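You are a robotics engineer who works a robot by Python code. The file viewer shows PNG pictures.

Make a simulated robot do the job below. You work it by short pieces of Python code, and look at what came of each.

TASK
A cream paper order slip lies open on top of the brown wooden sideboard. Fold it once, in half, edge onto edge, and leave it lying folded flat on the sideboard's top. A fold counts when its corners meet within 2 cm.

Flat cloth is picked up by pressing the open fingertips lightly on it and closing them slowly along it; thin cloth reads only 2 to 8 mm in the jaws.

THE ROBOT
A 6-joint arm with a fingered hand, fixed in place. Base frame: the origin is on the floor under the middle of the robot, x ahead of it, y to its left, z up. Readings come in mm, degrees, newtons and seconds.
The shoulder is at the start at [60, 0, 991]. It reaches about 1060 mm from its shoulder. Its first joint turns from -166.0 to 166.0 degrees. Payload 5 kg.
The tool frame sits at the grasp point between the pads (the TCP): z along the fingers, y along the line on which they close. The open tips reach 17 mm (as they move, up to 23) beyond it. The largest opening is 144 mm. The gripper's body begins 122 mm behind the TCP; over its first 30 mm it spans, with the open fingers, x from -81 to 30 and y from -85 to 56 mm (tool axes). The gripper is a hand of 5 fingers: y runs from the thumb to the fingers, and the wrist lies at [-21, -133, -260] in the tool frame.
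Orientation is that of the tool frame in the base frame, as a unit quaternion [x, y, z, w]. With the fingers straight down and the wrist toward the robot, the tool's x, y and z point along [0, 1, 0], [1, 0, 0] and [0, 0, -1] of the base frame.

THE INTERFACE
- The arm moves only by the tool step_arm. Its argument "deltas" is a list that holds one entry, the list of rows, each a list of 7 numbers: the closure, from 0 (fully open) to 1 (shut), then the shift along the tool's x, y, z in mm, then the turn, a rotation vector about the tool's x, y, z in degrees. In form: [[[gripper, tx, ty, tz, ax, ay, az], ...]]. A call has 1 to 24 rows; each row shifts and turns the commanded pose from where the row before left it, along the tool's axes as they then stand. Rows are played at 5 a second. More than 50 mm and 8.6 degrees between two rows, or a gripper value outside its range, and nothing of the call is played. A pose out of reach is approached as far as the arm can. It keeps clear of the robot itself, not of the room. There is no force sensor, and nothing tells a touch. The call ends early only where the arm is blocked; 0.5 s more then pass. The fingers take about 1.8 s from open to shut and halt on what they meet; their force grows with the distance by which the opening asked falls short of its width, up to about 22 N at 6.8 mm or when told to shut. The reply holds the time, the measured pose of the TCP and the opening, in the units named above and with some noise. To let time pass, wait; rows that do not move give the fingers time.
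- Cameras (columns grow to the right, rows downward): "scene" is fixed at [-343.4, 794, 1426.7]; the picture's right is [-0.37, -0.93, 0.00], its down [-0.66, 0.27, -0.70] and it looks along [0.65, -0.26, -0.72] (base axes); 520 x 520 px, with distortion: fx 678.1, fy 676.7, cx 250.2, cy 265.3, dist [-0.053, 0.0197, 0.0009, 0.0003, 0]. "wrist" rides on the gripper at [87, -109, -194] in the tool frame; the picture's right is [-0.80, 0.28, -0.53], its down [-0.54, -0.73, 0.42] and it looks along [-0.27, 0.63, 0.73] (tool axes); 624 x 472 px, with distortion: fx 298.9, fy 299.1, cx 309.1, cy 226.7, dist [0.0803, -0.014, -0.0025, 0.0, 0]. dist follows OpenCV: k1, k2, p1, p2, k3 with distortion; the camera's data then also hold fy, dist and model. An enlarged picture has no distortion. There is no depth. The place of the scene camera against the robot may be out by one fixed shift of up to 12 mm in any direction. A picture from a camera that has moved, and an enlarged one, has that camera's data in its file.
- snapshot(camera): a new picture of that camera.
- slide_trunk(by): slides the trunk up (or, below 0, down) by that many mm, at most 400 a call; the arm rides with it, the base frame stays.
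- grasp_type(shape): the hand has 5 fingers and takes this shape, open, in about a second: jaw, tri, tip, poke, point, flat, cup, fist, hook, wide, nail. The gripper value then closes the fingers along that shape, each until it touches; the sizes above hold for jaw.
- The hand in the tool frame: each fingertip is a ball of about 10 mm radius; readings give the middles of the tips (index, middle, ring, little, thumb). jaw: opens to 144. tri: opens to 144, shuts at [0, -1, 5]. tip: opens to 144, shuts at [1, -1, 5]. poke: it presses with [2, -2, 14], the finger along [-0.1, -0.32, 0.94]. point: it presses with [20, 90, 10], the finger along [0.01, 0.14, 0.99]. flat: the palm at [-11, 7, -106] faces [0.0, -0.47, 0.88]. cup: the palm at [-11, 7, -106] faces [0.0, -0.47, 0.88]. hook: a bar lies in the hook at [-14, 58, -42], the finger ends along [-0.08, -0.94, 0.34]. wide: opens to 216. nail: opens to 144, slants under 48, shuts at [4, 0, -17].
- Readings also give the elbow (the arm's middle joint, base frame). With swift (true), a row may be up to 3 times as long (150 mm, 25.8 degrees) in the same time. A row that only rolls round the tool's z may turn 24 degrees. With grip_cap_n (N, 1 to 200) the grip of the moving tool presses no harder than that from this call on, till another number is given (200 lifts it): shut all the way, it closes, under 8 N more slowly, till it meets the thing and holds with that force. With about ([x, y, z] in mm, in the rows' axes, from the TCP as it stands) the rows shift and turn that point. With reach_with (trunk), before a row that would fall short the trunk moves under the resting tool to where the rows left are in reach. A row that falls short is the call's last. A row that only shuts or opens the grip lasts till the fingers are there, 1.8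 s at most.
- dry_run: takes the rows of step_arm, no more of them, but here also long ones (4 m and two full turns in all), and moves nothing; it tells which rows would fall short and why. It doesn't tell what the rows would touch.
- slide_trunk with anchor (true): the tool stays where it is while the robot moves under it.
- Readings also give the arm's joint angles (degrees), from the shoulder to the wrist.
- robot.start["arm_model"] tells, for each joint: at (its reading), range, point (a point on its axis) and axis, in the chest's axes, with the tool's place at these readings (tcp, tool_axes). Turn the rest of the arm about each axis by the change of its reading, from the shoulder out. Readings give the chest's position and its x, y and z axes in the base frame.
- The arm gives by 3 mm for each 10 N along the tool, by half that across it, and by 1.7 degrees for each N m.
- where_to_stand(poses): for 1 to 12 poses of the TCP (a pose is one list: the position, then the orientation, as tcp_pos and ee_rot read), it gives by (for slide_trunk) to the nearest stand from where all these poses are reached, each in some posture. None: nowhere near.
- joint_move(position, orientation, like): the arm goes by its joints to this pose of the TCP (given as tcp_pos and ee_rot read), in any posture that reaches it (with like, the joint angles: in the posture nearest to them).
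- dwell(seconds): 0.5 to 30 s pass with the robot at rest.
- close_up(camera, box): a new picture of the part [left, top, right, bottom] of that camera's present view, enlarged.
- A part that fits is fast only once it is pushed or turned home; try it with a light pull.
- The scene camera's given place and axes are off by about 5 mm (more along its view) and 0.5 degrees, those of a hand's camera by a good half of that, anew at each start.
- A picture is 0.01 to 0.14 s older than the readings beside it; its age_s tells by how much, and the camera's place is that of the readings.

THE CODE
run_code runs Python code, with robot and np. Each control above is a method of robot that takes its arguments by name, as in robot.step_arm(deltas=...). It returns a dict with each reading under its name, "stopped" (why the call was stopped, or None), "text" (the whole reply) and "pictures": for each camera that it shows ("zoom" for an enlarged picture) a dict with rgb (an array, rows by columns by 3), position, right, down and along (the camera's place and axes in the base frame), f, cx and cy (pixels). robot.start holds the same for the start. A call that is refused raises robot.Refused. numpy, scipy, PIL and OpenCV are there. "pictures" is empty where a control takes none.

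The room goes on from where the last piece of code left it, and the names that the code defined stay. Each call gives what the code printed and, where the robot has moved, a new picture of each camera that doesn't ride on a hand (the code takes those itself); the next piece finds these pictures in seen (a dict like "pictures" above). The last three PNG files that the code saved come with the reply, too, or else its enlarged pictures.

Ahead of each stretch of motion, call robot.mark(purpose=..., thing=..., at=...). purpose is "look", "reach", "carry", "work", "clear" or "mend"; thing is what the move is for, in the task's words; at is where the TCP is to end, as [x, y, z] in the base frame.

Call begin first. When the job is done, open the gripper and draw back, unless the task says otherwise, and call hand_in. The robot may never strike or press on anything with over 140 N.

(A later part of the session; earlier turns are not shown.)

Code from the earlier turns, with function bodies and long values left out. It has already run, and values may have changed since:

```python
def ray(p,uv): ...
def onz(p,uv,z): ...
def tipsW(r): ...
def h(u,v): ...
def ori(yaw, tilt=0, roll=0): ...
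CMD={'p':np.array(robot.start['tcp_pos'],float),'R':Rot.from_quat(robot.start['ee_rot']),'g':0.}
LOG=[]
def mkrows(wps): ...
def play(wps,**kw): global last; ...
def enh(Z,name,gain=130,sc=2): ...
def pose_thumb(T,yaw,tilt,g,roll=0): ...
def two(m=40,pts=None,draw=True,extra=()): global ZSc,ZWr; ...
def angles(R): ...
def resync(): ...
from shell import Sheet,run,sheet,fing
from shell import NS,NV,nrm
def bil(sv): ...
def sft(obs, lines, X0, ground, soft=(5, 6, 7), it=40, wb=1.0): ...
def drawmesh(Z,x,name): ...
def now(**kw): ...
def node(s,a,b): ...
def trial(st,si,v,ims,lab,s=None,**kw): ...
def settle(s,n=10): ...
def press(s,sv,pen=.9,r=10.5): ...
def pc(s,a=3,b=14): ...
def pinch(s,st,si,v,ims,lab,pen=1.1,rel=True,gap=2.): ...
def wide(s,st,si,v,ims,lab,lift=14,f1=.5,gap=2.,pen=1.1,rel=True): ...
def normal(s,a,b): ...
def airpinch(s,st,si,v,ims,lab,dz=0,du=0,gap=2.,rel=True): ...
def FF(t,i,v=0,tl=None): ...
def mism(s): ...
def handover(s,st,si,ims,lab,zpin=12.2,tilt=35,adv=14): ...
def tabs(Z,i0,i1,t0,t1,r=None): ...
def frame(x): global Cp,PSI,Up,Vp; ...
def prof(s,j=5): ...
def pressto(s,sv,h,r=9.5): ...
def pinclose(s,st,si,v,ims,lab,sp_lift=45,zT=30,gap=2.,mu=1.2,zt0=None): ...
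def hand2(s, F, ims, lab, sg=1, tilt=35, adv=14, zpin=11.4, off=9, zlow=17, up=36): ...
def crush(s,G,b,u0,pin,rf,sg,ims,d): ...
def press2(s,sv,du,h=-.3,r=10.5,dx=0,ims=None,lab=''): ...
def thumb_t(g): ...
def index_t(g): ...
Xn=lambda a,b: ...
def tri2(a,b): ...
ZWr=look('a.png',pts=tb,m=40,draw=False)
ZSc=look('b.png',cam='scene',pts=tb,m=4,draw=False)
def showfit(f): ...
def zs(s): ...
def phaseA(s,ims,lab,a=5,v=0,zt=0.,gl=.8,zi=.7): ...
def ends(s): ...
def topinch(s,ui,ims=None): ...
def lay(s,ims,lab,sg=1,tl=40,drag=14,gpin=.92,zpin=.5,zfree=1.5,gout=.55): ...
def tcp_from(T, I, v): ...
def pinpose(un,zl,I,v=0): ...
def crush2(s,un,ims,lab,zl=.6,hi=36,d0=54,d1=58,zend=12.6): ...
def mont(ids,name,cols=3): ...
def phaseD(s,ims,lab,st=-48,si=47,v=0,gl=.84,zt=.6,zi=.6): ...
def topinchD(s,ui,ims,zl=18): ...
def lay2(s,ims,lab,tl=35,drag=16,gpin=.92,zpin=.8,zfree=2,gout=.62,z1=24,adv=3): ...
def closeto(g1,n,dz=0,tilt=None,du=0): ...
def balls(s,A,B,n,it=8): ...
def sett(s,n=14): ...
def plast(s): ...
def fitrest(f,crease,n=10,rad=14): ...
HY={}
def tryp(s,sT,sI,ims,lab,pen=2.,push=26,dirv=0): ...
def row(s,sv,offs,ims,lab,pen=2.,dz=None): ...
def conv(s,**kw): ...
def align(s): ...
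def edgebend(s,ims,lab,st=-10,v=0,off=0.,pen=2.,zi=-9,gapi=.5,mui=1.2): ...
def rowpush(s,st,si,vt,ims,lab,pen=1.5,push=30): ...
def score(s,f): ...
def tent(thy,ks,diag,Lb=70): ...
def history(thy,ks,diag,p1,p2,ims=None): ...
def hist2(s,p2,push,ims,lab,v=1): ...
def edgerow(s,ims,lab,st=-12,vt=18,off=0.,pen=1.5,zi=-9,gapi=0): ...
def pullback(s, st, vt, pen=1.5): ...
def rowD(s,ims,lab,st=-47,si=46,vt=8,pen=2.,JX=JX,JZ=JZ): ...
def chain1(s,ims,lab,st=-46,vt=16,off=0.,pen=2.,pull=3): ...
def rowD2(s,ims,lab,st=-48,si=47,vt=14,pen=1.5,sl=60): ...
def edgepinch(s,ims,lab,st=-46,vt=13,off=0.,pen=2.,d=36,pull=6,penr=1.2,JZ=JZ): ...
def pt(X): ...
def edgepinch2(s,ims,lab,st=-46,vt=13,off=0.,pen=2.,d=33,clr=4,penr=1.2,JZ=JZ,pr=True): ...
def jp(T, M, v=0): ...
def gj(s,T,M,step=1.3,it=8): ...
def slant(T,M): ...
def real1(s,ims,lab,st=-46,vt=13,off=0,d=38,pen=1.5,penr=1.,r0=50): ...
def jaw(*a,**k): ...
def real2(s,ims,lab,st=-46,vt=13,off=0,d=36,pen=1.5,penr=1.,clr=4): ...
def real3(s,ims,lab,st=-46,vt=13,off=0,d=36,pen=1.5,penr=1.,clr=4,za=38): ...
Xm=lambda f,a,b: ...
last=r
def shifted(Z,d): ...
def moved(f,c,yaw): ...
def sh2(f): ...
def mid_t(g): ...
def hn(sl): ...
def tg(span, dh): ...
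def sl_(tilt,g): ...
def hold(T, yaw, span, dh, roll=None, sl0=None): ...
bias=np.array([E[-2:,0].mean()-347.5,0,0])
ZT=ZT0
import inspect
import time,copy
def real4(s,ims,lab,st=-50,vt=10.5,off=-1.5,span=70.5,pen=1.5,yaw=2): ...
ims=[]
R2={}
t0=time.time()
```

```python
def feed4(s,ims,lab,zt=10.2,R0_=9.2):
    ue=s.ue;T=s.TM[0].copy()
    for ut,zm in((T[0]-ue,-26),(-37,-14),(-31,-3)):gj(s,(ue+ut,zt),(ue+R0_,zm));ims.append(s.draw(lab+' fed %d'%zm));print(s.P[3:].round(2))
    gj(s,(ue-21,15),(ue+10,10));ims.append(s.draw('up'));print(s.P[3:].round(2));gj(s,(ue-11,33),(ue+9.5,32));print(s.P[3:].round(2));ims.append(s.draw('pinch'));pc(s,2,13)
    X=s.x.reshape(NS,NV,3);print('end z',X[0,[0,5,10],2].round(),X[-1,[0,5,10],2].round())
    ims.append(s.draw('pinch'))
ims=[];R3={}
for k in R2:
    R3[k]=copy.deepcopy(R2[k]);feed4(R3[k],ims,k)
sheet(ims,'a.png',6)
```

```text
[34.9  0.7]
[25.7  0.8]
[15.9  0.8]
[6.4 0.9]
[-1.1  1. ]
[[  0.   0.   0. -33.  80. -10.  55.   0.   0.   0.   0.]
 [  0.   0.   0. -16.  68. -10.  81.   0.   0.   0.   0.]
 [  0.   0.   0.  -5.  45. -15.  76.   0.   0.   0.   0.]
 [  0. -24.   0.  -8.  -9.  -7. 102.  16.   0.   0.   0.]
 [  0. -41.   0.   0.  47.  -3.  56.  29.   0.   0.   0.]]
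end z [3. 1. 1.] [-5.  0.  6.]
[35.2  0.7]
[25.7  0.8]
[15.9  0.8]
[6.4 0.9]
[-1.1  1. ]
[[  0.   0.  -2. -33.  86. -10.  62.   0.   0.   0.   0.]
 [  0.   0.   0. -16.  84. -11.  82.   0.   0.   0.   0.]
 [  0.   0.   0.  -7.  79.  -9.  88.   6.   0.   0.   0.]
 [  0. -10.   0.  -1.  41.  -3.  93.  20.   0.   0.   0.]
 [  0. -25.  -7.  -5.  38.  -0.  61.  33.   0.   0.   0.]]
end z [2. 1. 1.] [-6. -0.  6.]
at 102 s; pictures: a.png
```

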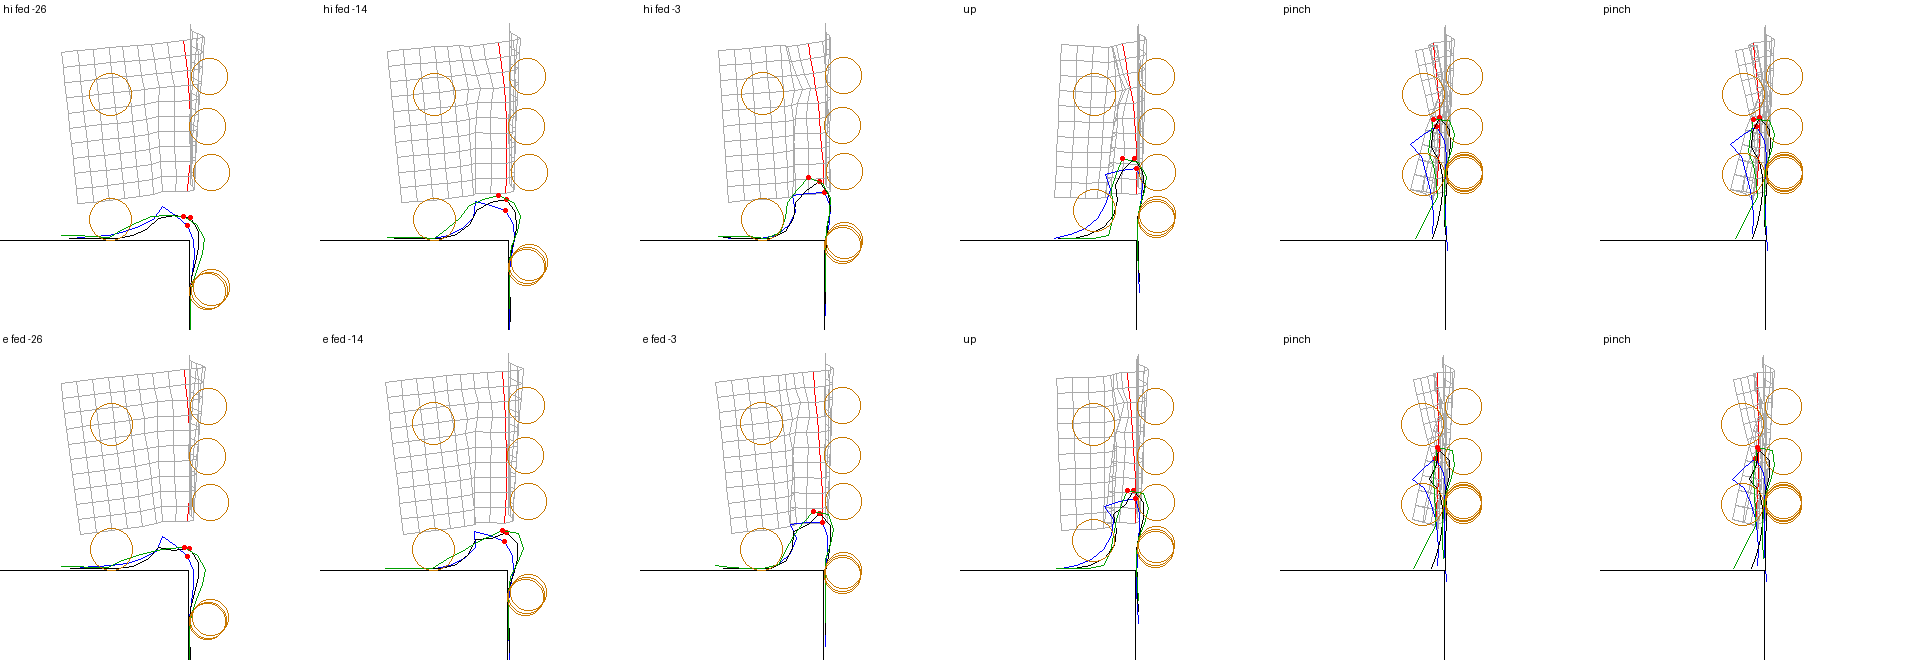

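```python
TT=np.array([0,-36.,3.8]);G0=CMD['g']
T0=CMD['p']+CMD['R'].apply(TT);print(T0)
def turn(tl,yaw=-1.2,roll=4,dz=0,dx=0):
    sl=21.5-tl
    T=T0+[np.radians(tl+5.2)*10.5+dx,0,hn(sl)-hn(26.7)-.3*min(1,(tl+5.2)/15)+dz]
    R=ori(yaw,tl,roll);return (T-R.apply(TT),R,G0)
ft=np.array(last['fingertips'])
for tl in(-5.2,5,15,25,35,40,42):
    p,R,g=turn(tl);print(tl,(p+R.apply(ft)).round(1).tolist())
wps=[turn(t) for t in np.linspace(-5.2,42,13)[1:]]
print(robot.dry_run(deltas=[mkrows(wps)])['text'])
```

```text
[301.2 708.9 812.6]
-5.2 [[372.7, 715.1, 818.1], [370.7, 692.3, 817.0], [366.6, 668.6, 819.9], [367.0, 645.7, 835.1], [301.5, 709.0, 812.8]]
5 [[374.4, 715.1, 804.1], [372.2, 692.3, 803.3], [368.7, 668.6, 806.8], [371.8, 645.7, 821.6], [303.4, 709.0, 811.5]]
15 [[373.9, 715.1, 791.4], [371.6, 692.4, 790.8], [368.8, 668.7, 794.8], [374.4, 645.6, 808.7], [305.3, 709.0, 810.9]]
25 [[371.3, 715.2, 779.7], [369.0, 692.5, 779.5], [366.8, 668.7, 783.8], [374.8, 645.7, 796.5], [307.1, 709.0, 810.9]]
35 [[366.8, 715.4, 769.0], [364.4, 692.6, 769.1], [363.1, 668.9, 773.7], [373.1, 645.7, 784.7], [309.0, 709.0, 810.8]]
40 [[363.8, 715.4, 764.1], [361.5, 692.7, 764.4], [360.5, 668.9, 769.0], [371.5, 645.8, 779.0], [309.9, 709.0, 810.8]]
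42 [[362.5, 715.5, 762.2], [360.2, 692.7, 762.6], [359.4, 669.0, 767.2], [370.7, 645.8, 776.8], [310.2, 709.0, 810.8]]
every row is in reach
fingertips at the last pose, as now bent (base frame): [[363.0, 719.0, 763.0], [361.0, 696.0, 762.0], [360.0, 671.0, 767.0], [372.0, 648.0, 777.0], [311.0, 711.0, 811.0]]
at 102 s; pictures: scene
```

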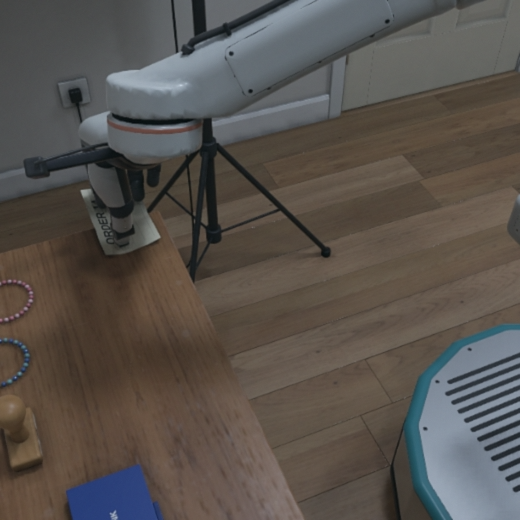

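```python
P0=robot.snapshot(camera='scene')['pictures']['scene'];print('tripod foot',onz(P0,(327,252),0),onz(P0,(216,250),0))
wps=[turn(t) for t in (-2.5,1.5,6,11,16,20.5,24)]
robot.mark(purpose='work',thing='cream paper order slip',at=[float(x) for x in turn(42)[0]])
r=play(wps,grip_cap_n=4);print(tipsW(r).round(1))
box=np.array([[280,655,800],[280,745,810],[400,655,770],[400,745,770],[400,745,815],[400,655,815.]])
two(m=25,pts=box,draw=False);enh(ZWr,'a.png',150);enh(ZSc,'b.png',150)
```

```text
tripod foot [914.7  36.7   0. ] [1047.6  342.6    0. ]
t 104.3 tcp [343.5, 709.3, 799.8] err [2.5 1.4 0.2] [0.5 0.1 0. ] gap 47.2 g 0.602 stopped None
   index [8.0, 34.4, 4.5] thumb [-0.5, -36.3, 5.2] | world [373.3 717.  781.9] [308.3 709.9 810.1]
[[373.3 717.  781.9]
 [370.1 694.3 780.7]
 [367.9 669.4 785.8]
 [376.  648.3 797.9]
 [308.3 709.9 810.1]]
at 104 s; pictures: scene, a.png, b.png
```

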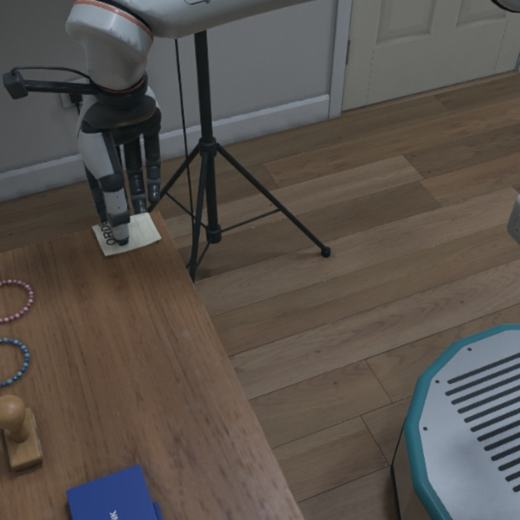

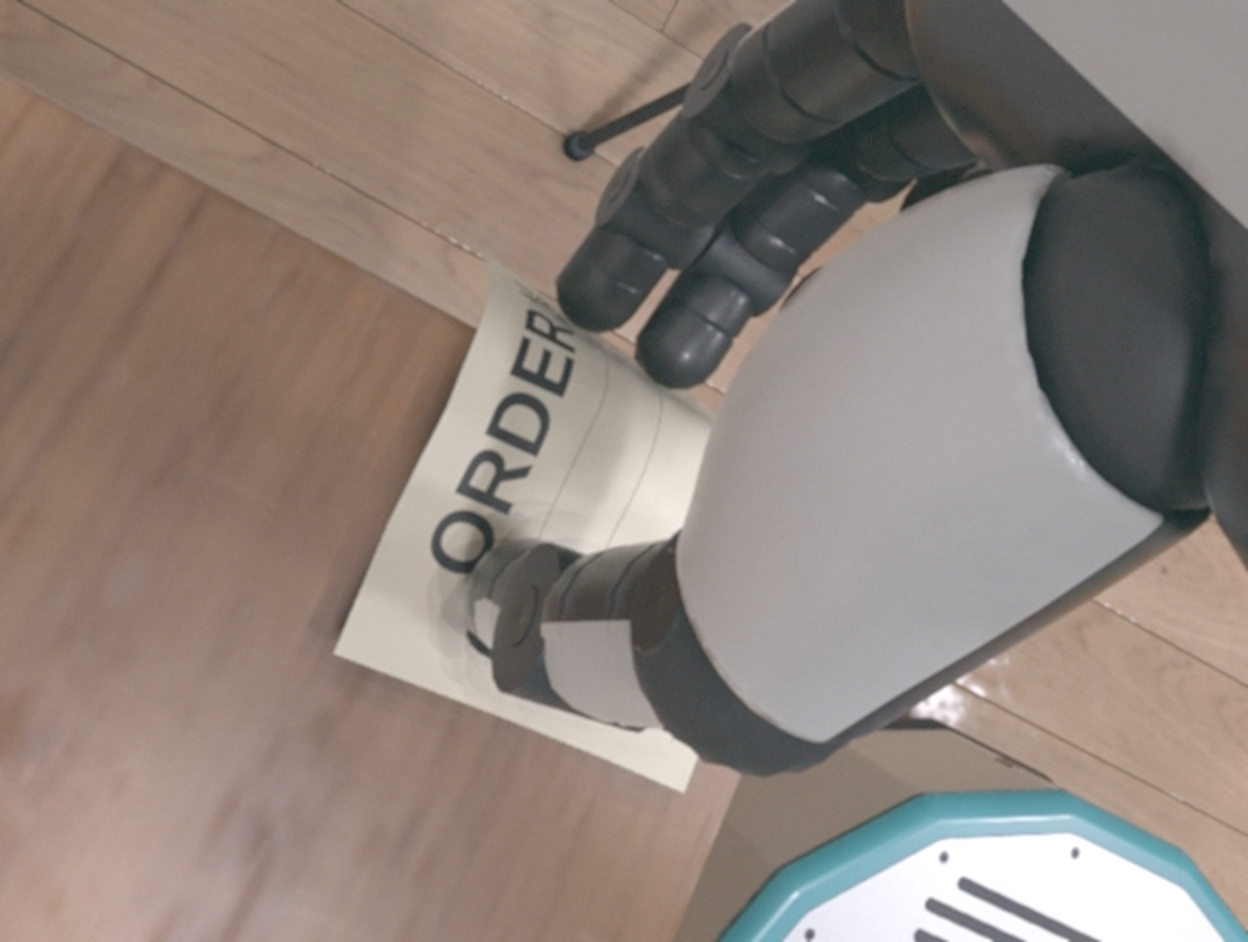

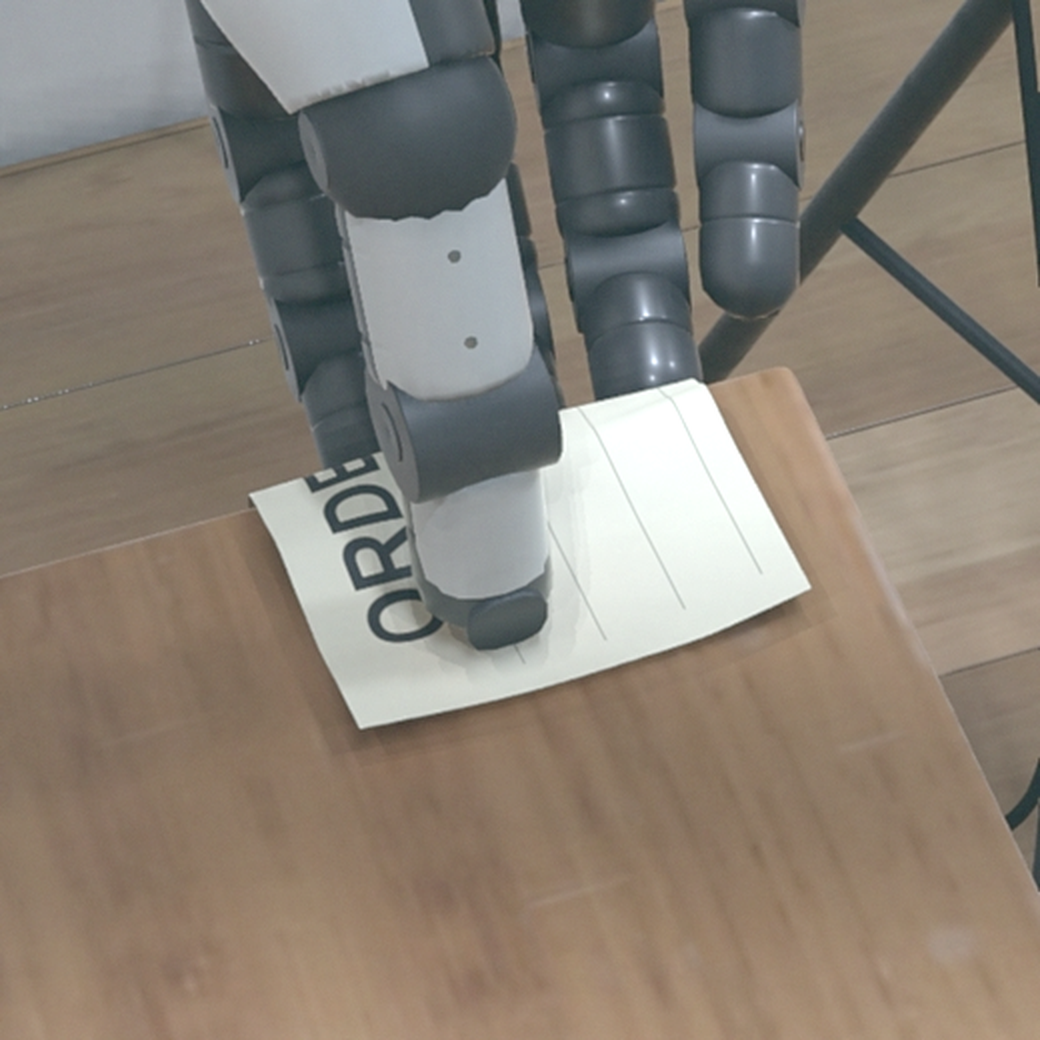

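```python
def tri2(A,qa,B,qb):
    o1,d1=ray(A,h(*qa));o2,d2=ray(B,h(*qb));d1=d1/np.linalg.norm(d1);d2=d2/np.linalg.norm(d2)
    t=np.linalg.lstsq(np.c_[d1,-d2],o2-o1,rcond=None)[0];a=o1+t[0]*d1;b=o2+t[1]*d2
    return ((a+b)/2).round(1),round(np.linalg.norm(a-b),1)
Zs=shifted(ZSc,bias)
print(tri2(ZWr,(335,653),Zs,(360,728)),tri2(ZWr,(684,793),Zs,(810,587)))
for q in [(0,76),(240,205),(475,331)]: print(onz(ZWr,h(*q),ZT))
for q in [(523,663),(605,640),(684,608),(762,573)]:print([onz(Zs,h(*q),z).round(1) for z in(801,804)])
print(robot.dry_run(deltas=[mkrows([turn(t) for t in (28,32,36,40,43,45)])])['text'])
```

```text
(array([286.1, 737.9, 805.8]), np.float64(2.9)) (array([289.6, 662.9, 805. ]), np.float64(3.5))
[348.4 840.9 800.1]
[348.7 793.9 800.1]
[349.  743.2 800.1]
[array([295.8, 708.3, 801. ]), array([292.7, 708.6, 804. ])]
[array([295.8, 694.6, 801. ]), array([292.7, 695.1, 804. ])]
[array([298.1, 680.8, 801. ]), array([295. , 681.3, 804. ])]
[array([301.1, 666.7, 801. ]), array([298. , 667.3, 804. ])]
every row is in reach
fingertips at the last pose, as now bent (base frame): [[360.0, 719.0, 761.0], [358.0, 696.0, 760.0], [357.0, 671.0, 765.0], [369.0, 649.0, 775.0], [310.0, 711.0, 810.0]]
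at 104 s; pictures: scene
```

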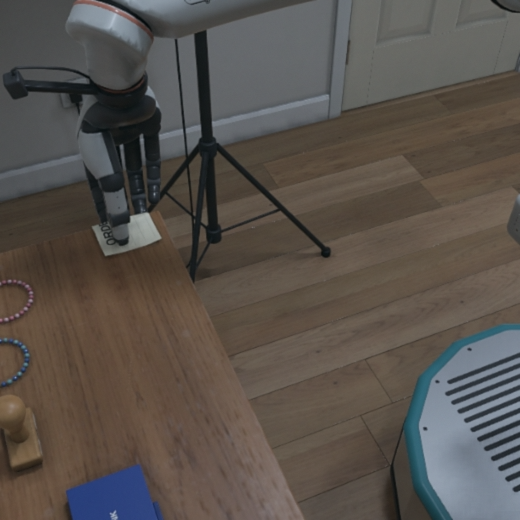

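```python
wps=[turn(t,yaw=-1.2+1.5*k,roll=4-.5*k,dz=-.6*min(1,2*k)) for t,k in ((27,.15),(31.5,.4),(36,.65),(39.5,.85),(42,1))]
d=robot.dry_run(deltas=[mkrows(wps)])['text'];print(d)
assert d.startswith('every row')
r=play(wps,grip_cap_n=4);print(tipsW(r).round(1),r['fingertips'])
box=np.array([[280,655,800],[280,745,810],[375,655,740],[375,745,740],[380,745,815],[380,655,815.]])
two(m=25,pts=box,draw=False);enh(ZWr,'a.png',170);enh(ZSc,'b.png',170)
```

```text
every row is in reach
fingertips at the last pose, as now bent (base frame): [[362.0, 720.0, 763.0], [361.0, 697.0, 762.0], [360.0, 672.0, 768.0], [372.0, 650.0, 778.0], [310.0, 711.0, 809.0]]
t 105.6 tcp [341.4, 711.3, 790.4] err [2.2 2.5 1.5] [ 0.3  0.2 -0.2] gap 47.3 g 0.602 stopped None
   index [8.0, 34.4, 4.5] thumb [-0.4, -37.2, 5.1] | world [364.1 719.8 764.3] [310.4 710.9 811.6]
[[364.1 719.8 764.3]
 [361.4 697.1 764. ]
 [361.7 672.2 769.4]
 [373.7 651.4 778.4]
 [310.4 710.9 811.6]] [[8.0, 34.4, 4.5], [-14.8, 32.4, 5.2], [-39.4, 28.8, -0.5], [-59.3, 31.5, -16.5], [-0.4, -37.2, 5.1]]
at 106 s; pictures: scene, a.png, b.png
```

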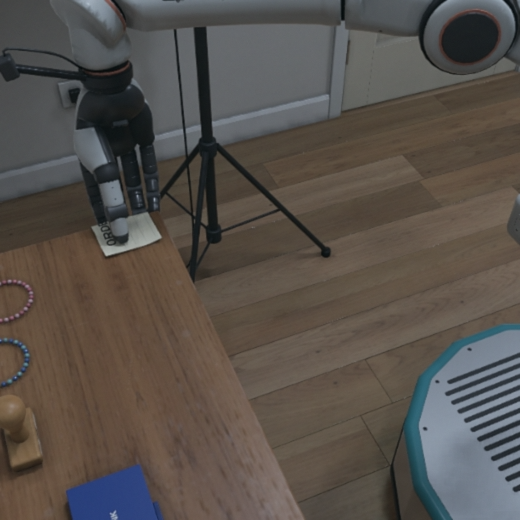

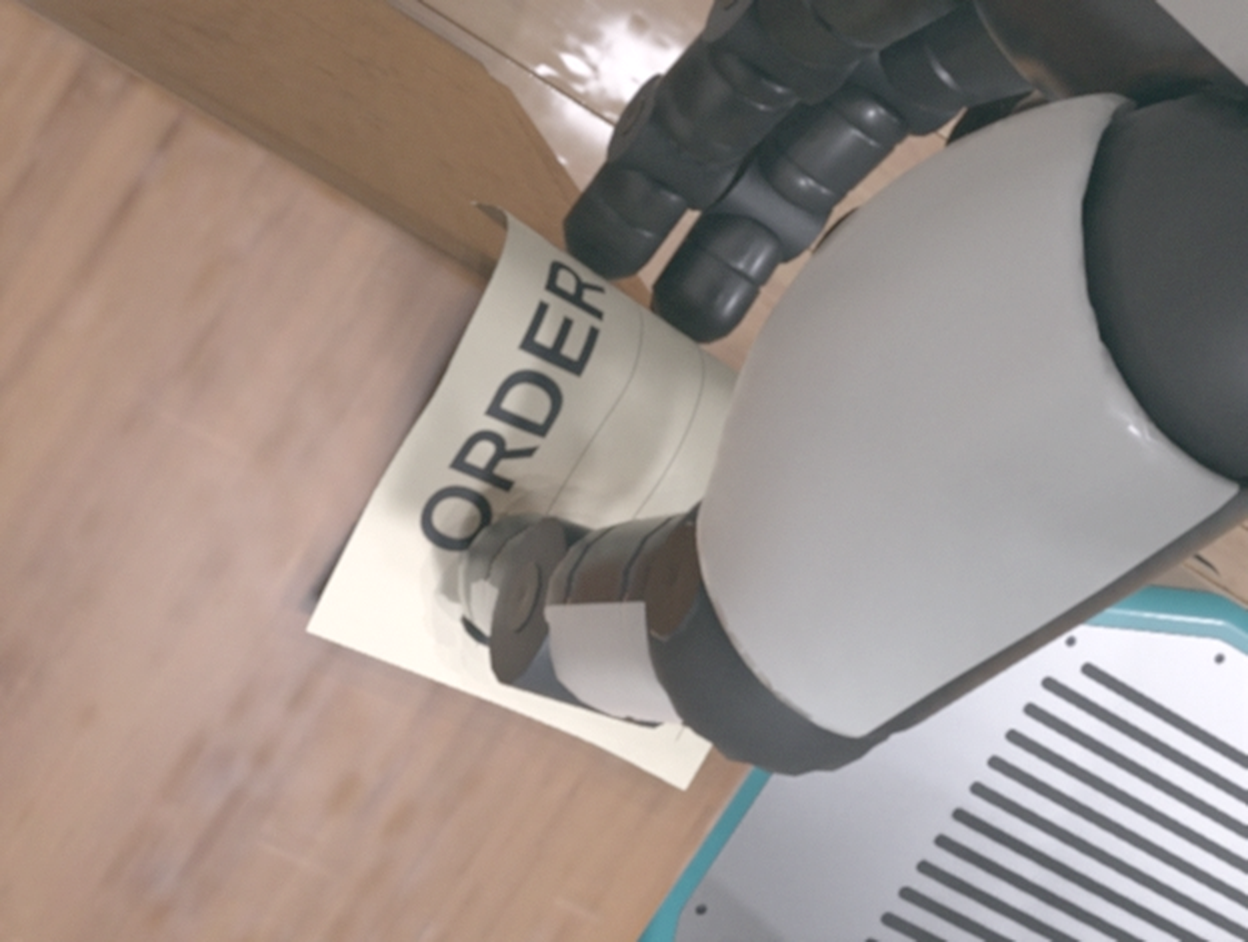

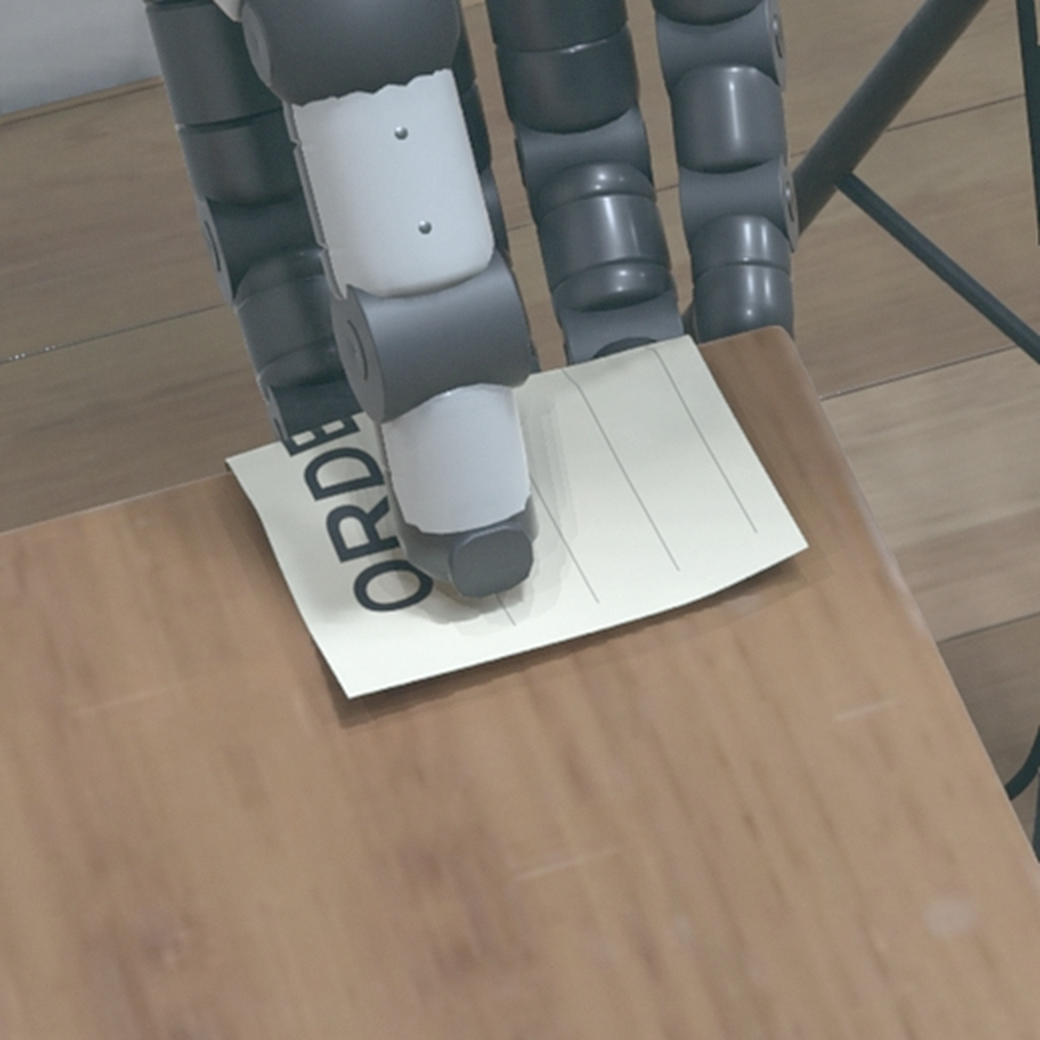

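```python
for q in [(20,0),(240,132),(484,284)]: print(onz(ZWr,h(*q),ZT))
o,d=ray(ZWr,h(472,202));print('flap corner on face',o+d*(350.5-o[0])/d[0])
R=CMD['R'];p=CMD['p']+R.apply([0,-1.5,0])
r=play([(p,R,G0+.055),(p,R,G0+.055)],grip_cap_n=4);print(tipsW(r).round(1),r['fingertips'])
two(m=25,pts=box,draw=False);enh(ZWr,'a.png',170);enh(ZSc,'b.png',170)
```

```text
[352.3 827.4 800.1]
[352.2 789.2 800.1]
[351.1 742.4 800.1]
flap corner on face [350.5 739.5 722.6]
t 106.3 tcp [339.1, 710.6, 789.6] err [ 1.1  1.8 -0.3] [ 0.2  0.1 -0.2] gap 47.9 g 0.657 stopped None
   index [8.0, 34.4, 4.5] thumb [-0.4, -37.2, 5.1] | world [361.8 719.1 763.6] [308.1 710.2 810.8]
[[361.8 719.1 763.6]
 [361.2 695.7 761.6]
 [363.5 672.5 763.6]
 [375.3 649.9 774.6]
 [308.1 710.2 810.8]] [[8.0, 34.4, 4.5], [-15.5, 35.1, 5.0], [-38.5, 35.3, 0.6], [-60.1, 36.4, -16.8], [-0.4, -37.2, 5.1]]
at 106 s; pictures: scene, a.png, b.png
```

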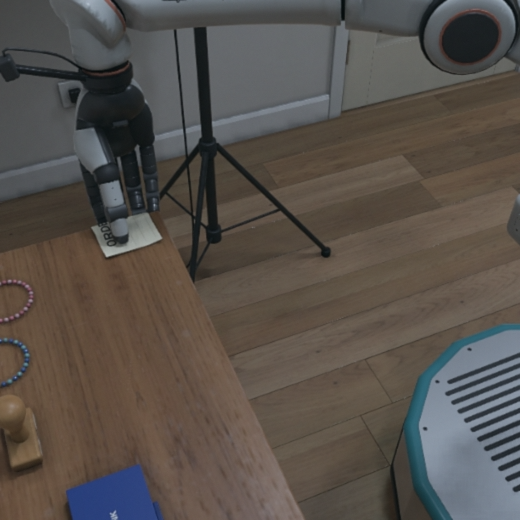

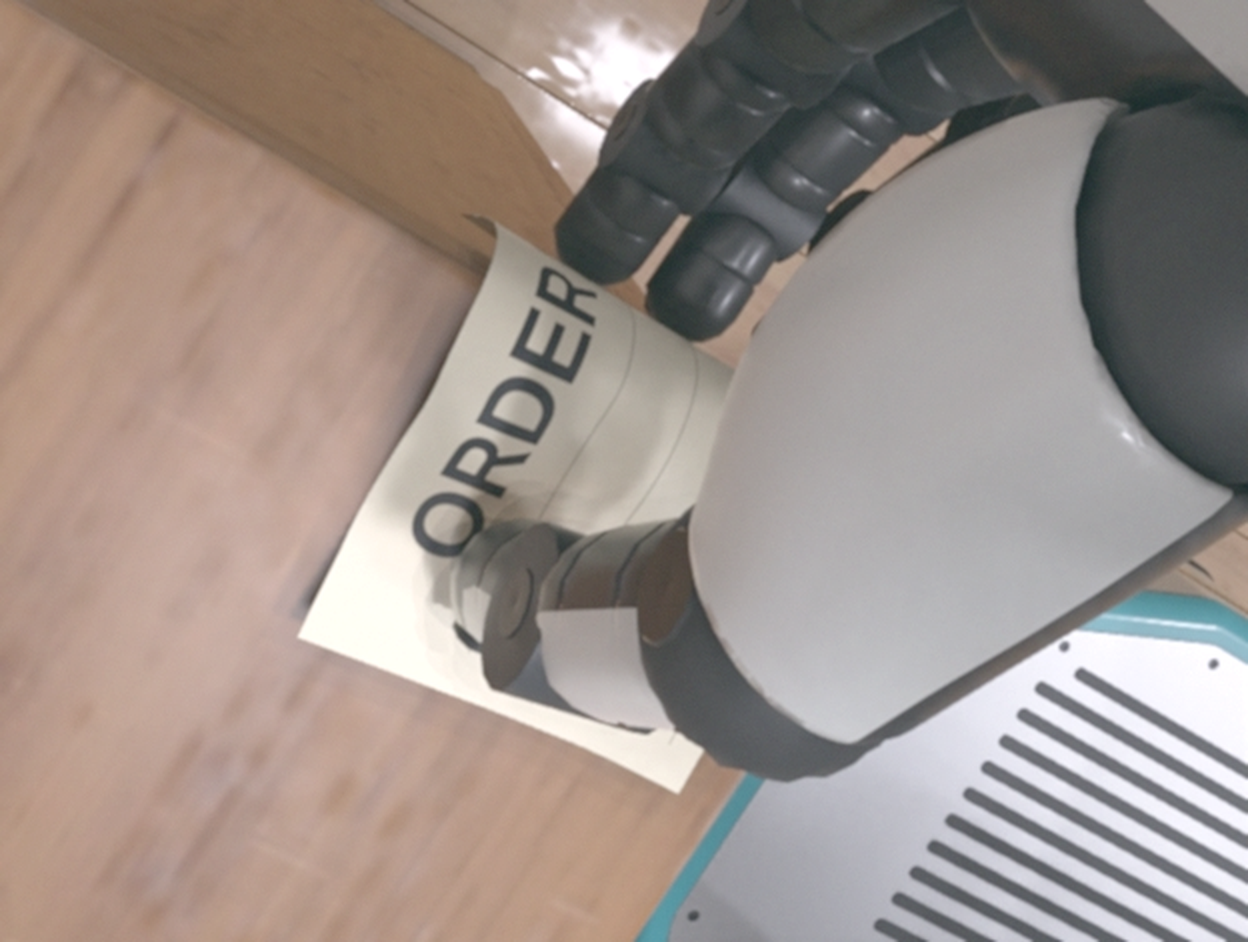

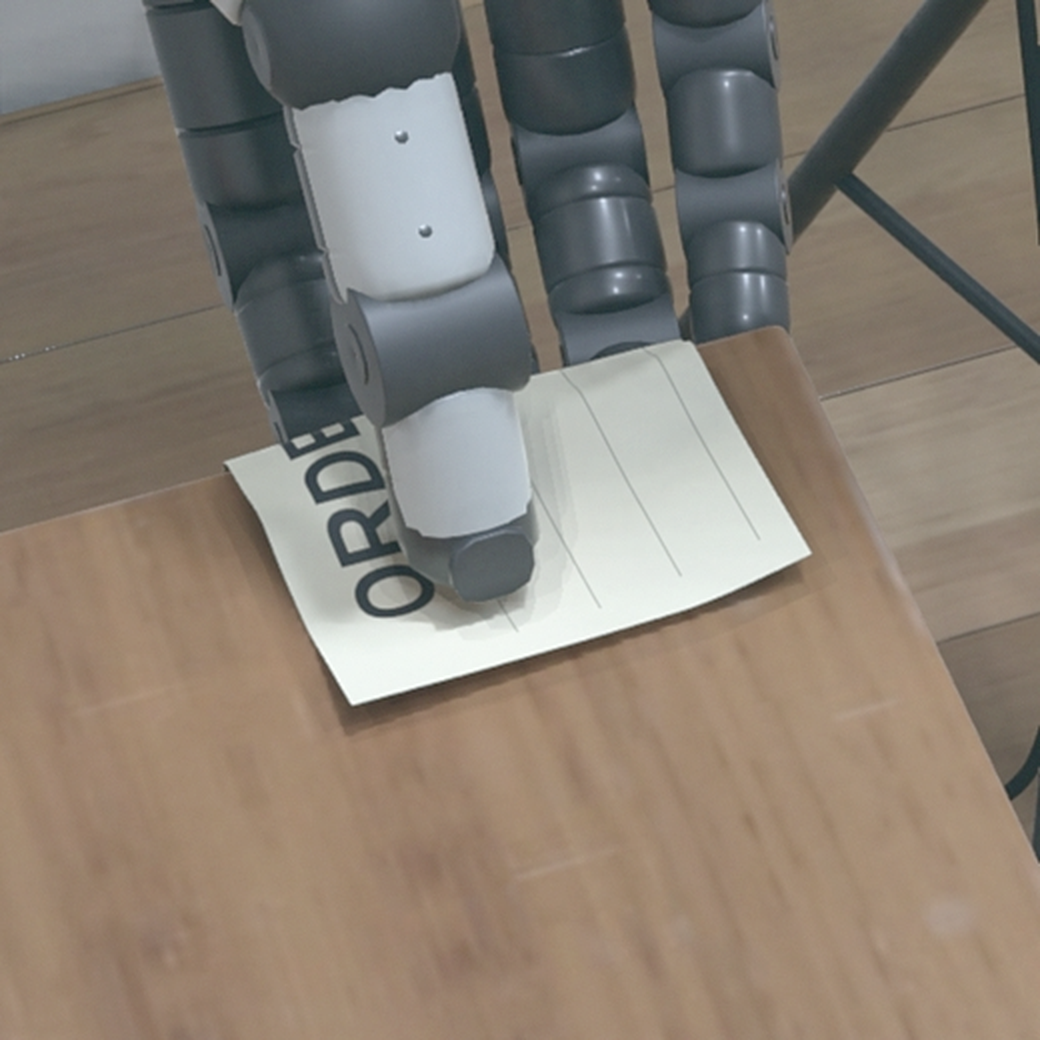

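```python
from scipy.optimize import fsolve
def mid3(g):return np.array([-15.5,82-72.*g,5.6])
def twopt(T,M,yaw=-1,roll=3.5):
    def f(q):
        p,R,g=pose_thumb(T,yaw,q[0],q[1],roll);m=p+R.apply(mid3(g));return [m[0]-M[0],m[2]-M[1]]
    q=fsolve(f,[20,.8]);return pose_thumb(T,yaw,q[0],float(min(q[1],1)),roll)
def cur():
    return (CMD['p']+CMD['R'].apply(thumb_t(CMD['g']))).round(1),(CMD['p']+CMD['R'].apply(mid3(CMD['g']))).round(1)
print(cur())
Y0=708.9
keys=[((308.2,810.0),(356.8,765.5)),((308.4,809.8),(356.3,770)),((308.8,809.8),(356.3,774.5)),((309.6,809.8),(356.3,778.7)),((310.6,809.8),(356.3,782.7)),((312,809.8),(356.3,786.5))]
wps=[twopt((T[0],Y0,T[1]),M,yaw=y) for (T,M),y in zip(keys,(0,-.4,-.8,-1,-1,-1))]
for p,R,g in wps:print(p.round(1),angles(R),round(g,3),[(p+R.apply([x,82-72*g+dy,z])).round(1)[[0,2]].tolist() for x,dy,z in((8.5,0,5.3),(-39,1,0.3))])
d=robot.dry_run(deltas=[mkrows(wps)])['text'];print(d)
assert d.startswith('every row')
robot.mark(purpose='work',thing='cream paper order slip',at=[349.,709.,837.])
r=play(wps,grip_cap_n=4);print(tipsW(r).round(1),r['fingertips'])
box=np.array([[280,655,800],[280,745,810],[375,655,750],[375,745,750],[380,745,835],[380,655,835.]])
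two(m=25,pts=box,draw=False);enh(ZWr,'a.png',170);enh(ZSc,'b.png',170)
```

```text
(array([308.5, 708.9, 810.9]), array([359.5, 693.8, 761.9]))
[336.5 708.6 791.4] [ 0.  40.5  3.5] 0.691 [[357.9, 766.8], [360.1, 767.8]]
[336.2 708.4 793.8] [-0.4 37.6  3.5] 0.715 [[357.5, 771.4], [359.3, 772.4]]
[336.3 708.3 796.3] [-0.8 34.3  3.5] 0.736 [[357.6, 776.0], [359.0, 777.1]]
[336.5 708.2 798.6] [-1.  31.3  3.5] 0.757 [[357.6, 780.2], [358.7, 781.5]]
[336.7 708.2 800.8] [-1.  28.2  3.5] 0.778 [[357.6, 784.3], [358.6, 785.6]]
[337.2 708.2 802.8] [-1.  25.2  3.5] 0.799 [[357.5, 788.1], [358.4, 789.6]]
every row is in reach
fingertips at the last pose, as now bent (base frame): [[367.0, 718.0, 784.0], [367.0, 695.0, 782.0], [368.0, 671.0, 786.0], [377.0, 649.0, 798.0], [302.0, 711.0, 814.0]]
t 108.0 tcp [340.0, 709.5, 803.7] err [2.8 1.3 0.9] [ 0.4  0.4 -0.2] gap 35.8 g 0.799 stopped None
   index [7.4, 27.8, 4.9] thumb [0.6, -25.0, 3.1] | world [363.3 716.9 787.8] [316.1 710.6 811.7]
[[363.3 716.9 787.8]
 [363.8 694.8 786.1]
 [361.6 670.  790.6]
 [370.1 647.6 803.5]
 [316.1 710.6 811.7]] [[7.4, 27.8, 4.9], [-14.7, 29.2, 4.5], [-39.3, 25.6, -0.4], [-60.4, 28.0, -17.4], [0.6, -25.0, 3.1]]
at 108 s; pictures: scene, a.png, b.png
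```

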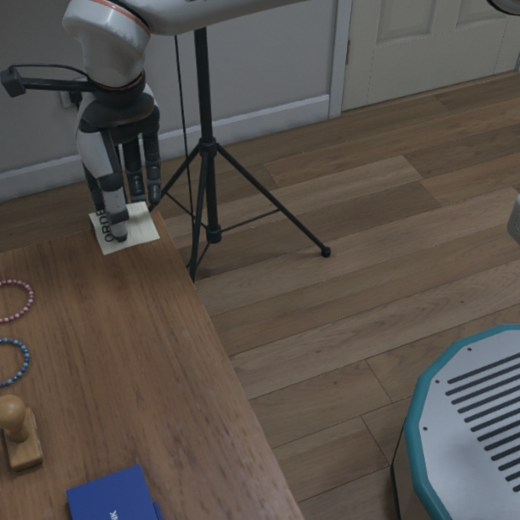

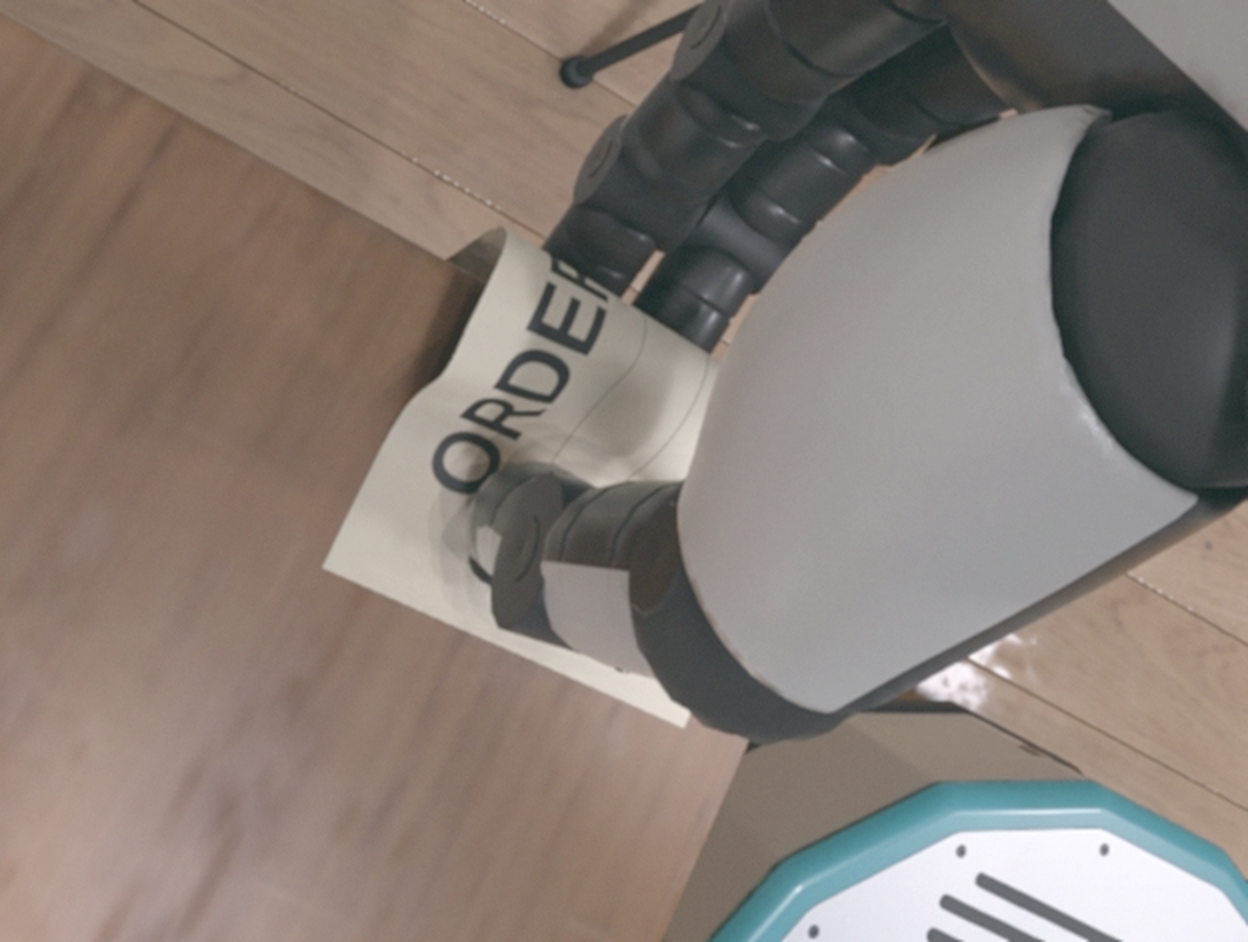

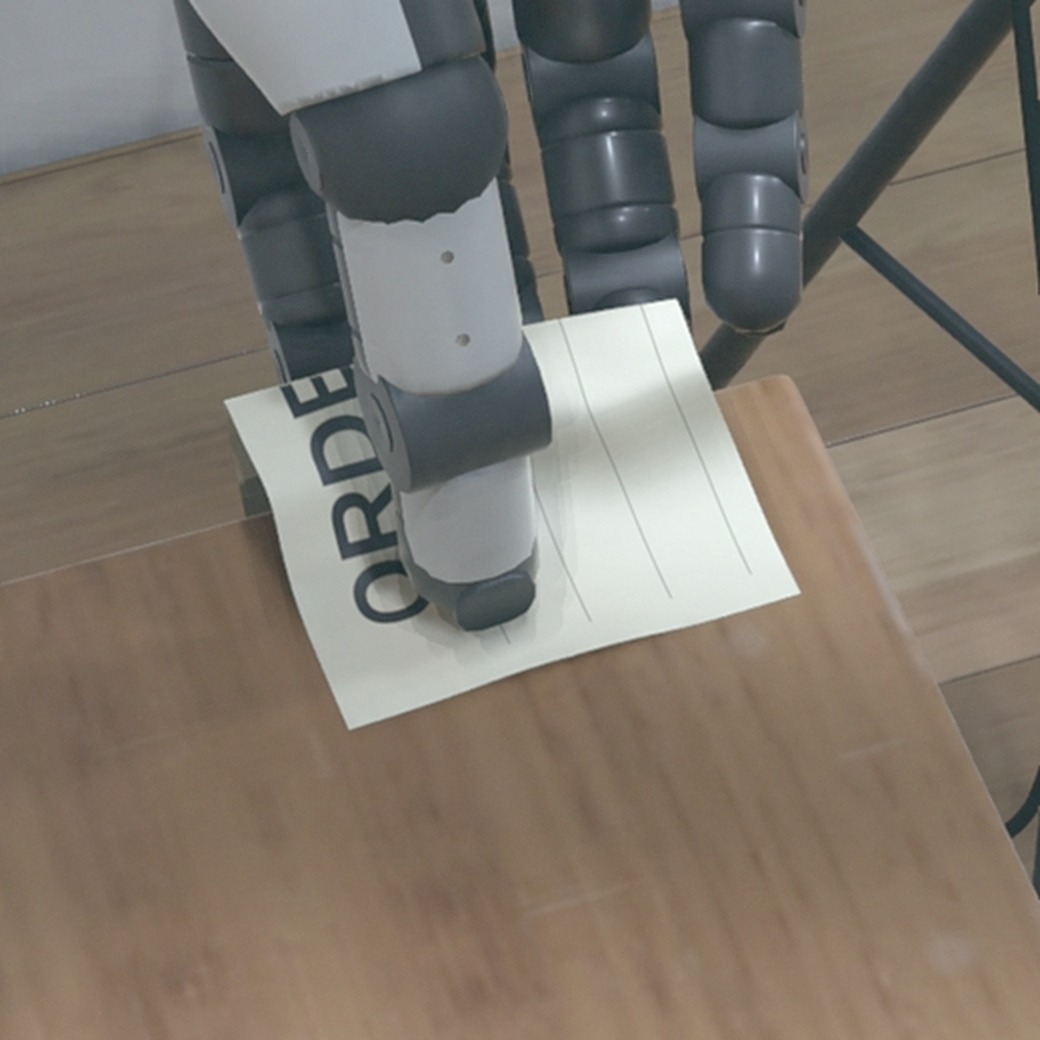

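```python
src=inspect.getsource(sft).replace('def sft(','def sft2(').replace("np.nonzero(x[:,2]<ZT-.5)[0]","np.nonzero((x[:,2]<ZT-.5)&(x[:,0]<UE-1)&(sh.m[:,0]<FLOORS))[0]").replace("wb=1.)","wb=1.,fix=())").replace("        J=np.vstack(J)","        for sv,n_,val,w_ in fix:\n            B=bil([sv])[0];J.append(w_*np.outer(B,n_).reshape(1,-1));R.append([w_*((B@x)@np.array(n_,float)-val)])\n        J=np.vstack(J)")
exec(src);UE=351;FLOORS=0
Zs=shifted(ZSc,bias)
print(tri2(ZWr,(324,567),Zs,(349,729)),tri2(ZWr,(685,726),Zs,(800,593)))
s_=copy.deepcopy(R2['hi']);ue=s_.ue
gj(s_,(ue-40,10.2),(ue+9.2,-26));gj(s_,(ue-37,10.2),(ue+9.2,-14))
X0=s_.x+[351-ue,700,ZT]
obs=[(ZWr,(324,567),(-63.5,38.1)),(ZWr,(685,726),(-63.5,-38.1)),(Zs,(349,729),(-63.5,38.1)),(Zs,(800,593),(-63.5,-38.1)),(Zs,(509,643),(-56,9.1)),(Zs,(591,621),(-56,-4.6)),(Zs,(669,598),(-56,-18.3)),(Zs,(751,574),(-56,-32))]
lines=[(ZWr,q,38.1) for q in[(375,460),(412,398),(440,376),(465,325),(492,272),(504,240),(490,231),(465,247),(448,259)]]+[(Zs,q,38.1) for q in[(310,640),(285,565),(268,495),(240,440),(226,403),(236,455),(242,505)]]+[(Zs,q,-38.1) for q in[(760,495),(716,392),(690,335),(678,302)]]+[(Zs,q,-32) for q in[(700,465),(668,385),(645,315)]]+[(Zs,q,-18.3) for q in[(625,500),(588,410),(563,325)]]+[(ZWr,q,9.1) for q in[(560,450),(600,400),(632,365),(644,325)]]+[(ZWr,q,-4.6) for q in[(635,472),(680,428),(706,365)]]
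fix=[((s,v),[1,0,0],352,.7) for s in(48,60) for v in(-30,0,20)]
f8=sft2(obs,lines,X0,[(-51,11.5)],soft=(5,6,7,8),fix=fix)
Q=f8.x.reshape(NS,NV,3);print(Q[:,[0,5,10]][:,:,[0,2]].transpose(1,2,0).round(0).reshape(6,-1)-np.array([351,800]*3)[:,None])
drawmesh(ZWr,f8.x,'a.png');drawmesh(Zs,f8.x,'b.png')
print(s_.x.reshape(NS,NV,3)[:,[0,5,10]][:,:,[0,2]].transpose(1,2,0).round(0).reshape(6,-1)-np.array([round(ue),0]*3)[:,None])
```

```text
(array([295.4, 737.7, 799.2]), np.float64(1.1)) (array([298.2, 662. , 798.3]), np.float64(1.5))
rms 0.52
[[-53. -45. -37. -30. -22. -14. -11.  -4.   4.   5.   5.   4.   3.   2.   1.   1.   1.]
 [ -1.   0.   2.   4.   6.   7.  15.  17.  19.  11.   3.  -5. -13. -20. -28. -36. -44.]
 [-54. -46. -38. -30. -23. -15. -10.  -4.   4.   7.   7.   7.   5.   3.   1.   1.   1.]
 [  0.   0.   0.   1.   3.   5.  11.  16.  20.  12.   4.  -3. -11. -19. -27. -34. -42.]
 [-56. -48. -40. -32. -24. -19. -12.  -4.   3.   7.   9.  10.   8.   6.   3.   2.   1.]
 [ -1.   0.   0.   1.   3.   8.  13.  15.  20.  13.   6.  -2. -10. -18. -25. -33. -41.]]
[[-53. -45. -37. -30. -23. -17. -16.  -9.  -1.   3.   3.   1.   0.   0.   0.   1.   1.]
 [  1.   1.   1.   2.   6.  12.  19.  17.  15.   8.   0.  -8. -15. -23. -31. -39. -47.]
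 [-57. -49. -41. -33. -26. -20. -16.  -9.  -1.   4.   4.   2.   0.   0.   1.   1.   1.]
 [  1.   1.   1.   1.   3.   8.  15.  19.  20.  14.   6.  -2.  -9. -17. -25. -33. -41.]
 [-60. -52. -45. -37. -31. -25. -20. -12.  -5.   2.   6.   4.   2.   1.   0.   1.   1.]
 [  1.   1.   1.   1.   6.  11.  17.  20.  22.  19.  12.   4.  -3. -11. -19. -27. -34.]]
at 108 s; pictures: a.png, b.png
```

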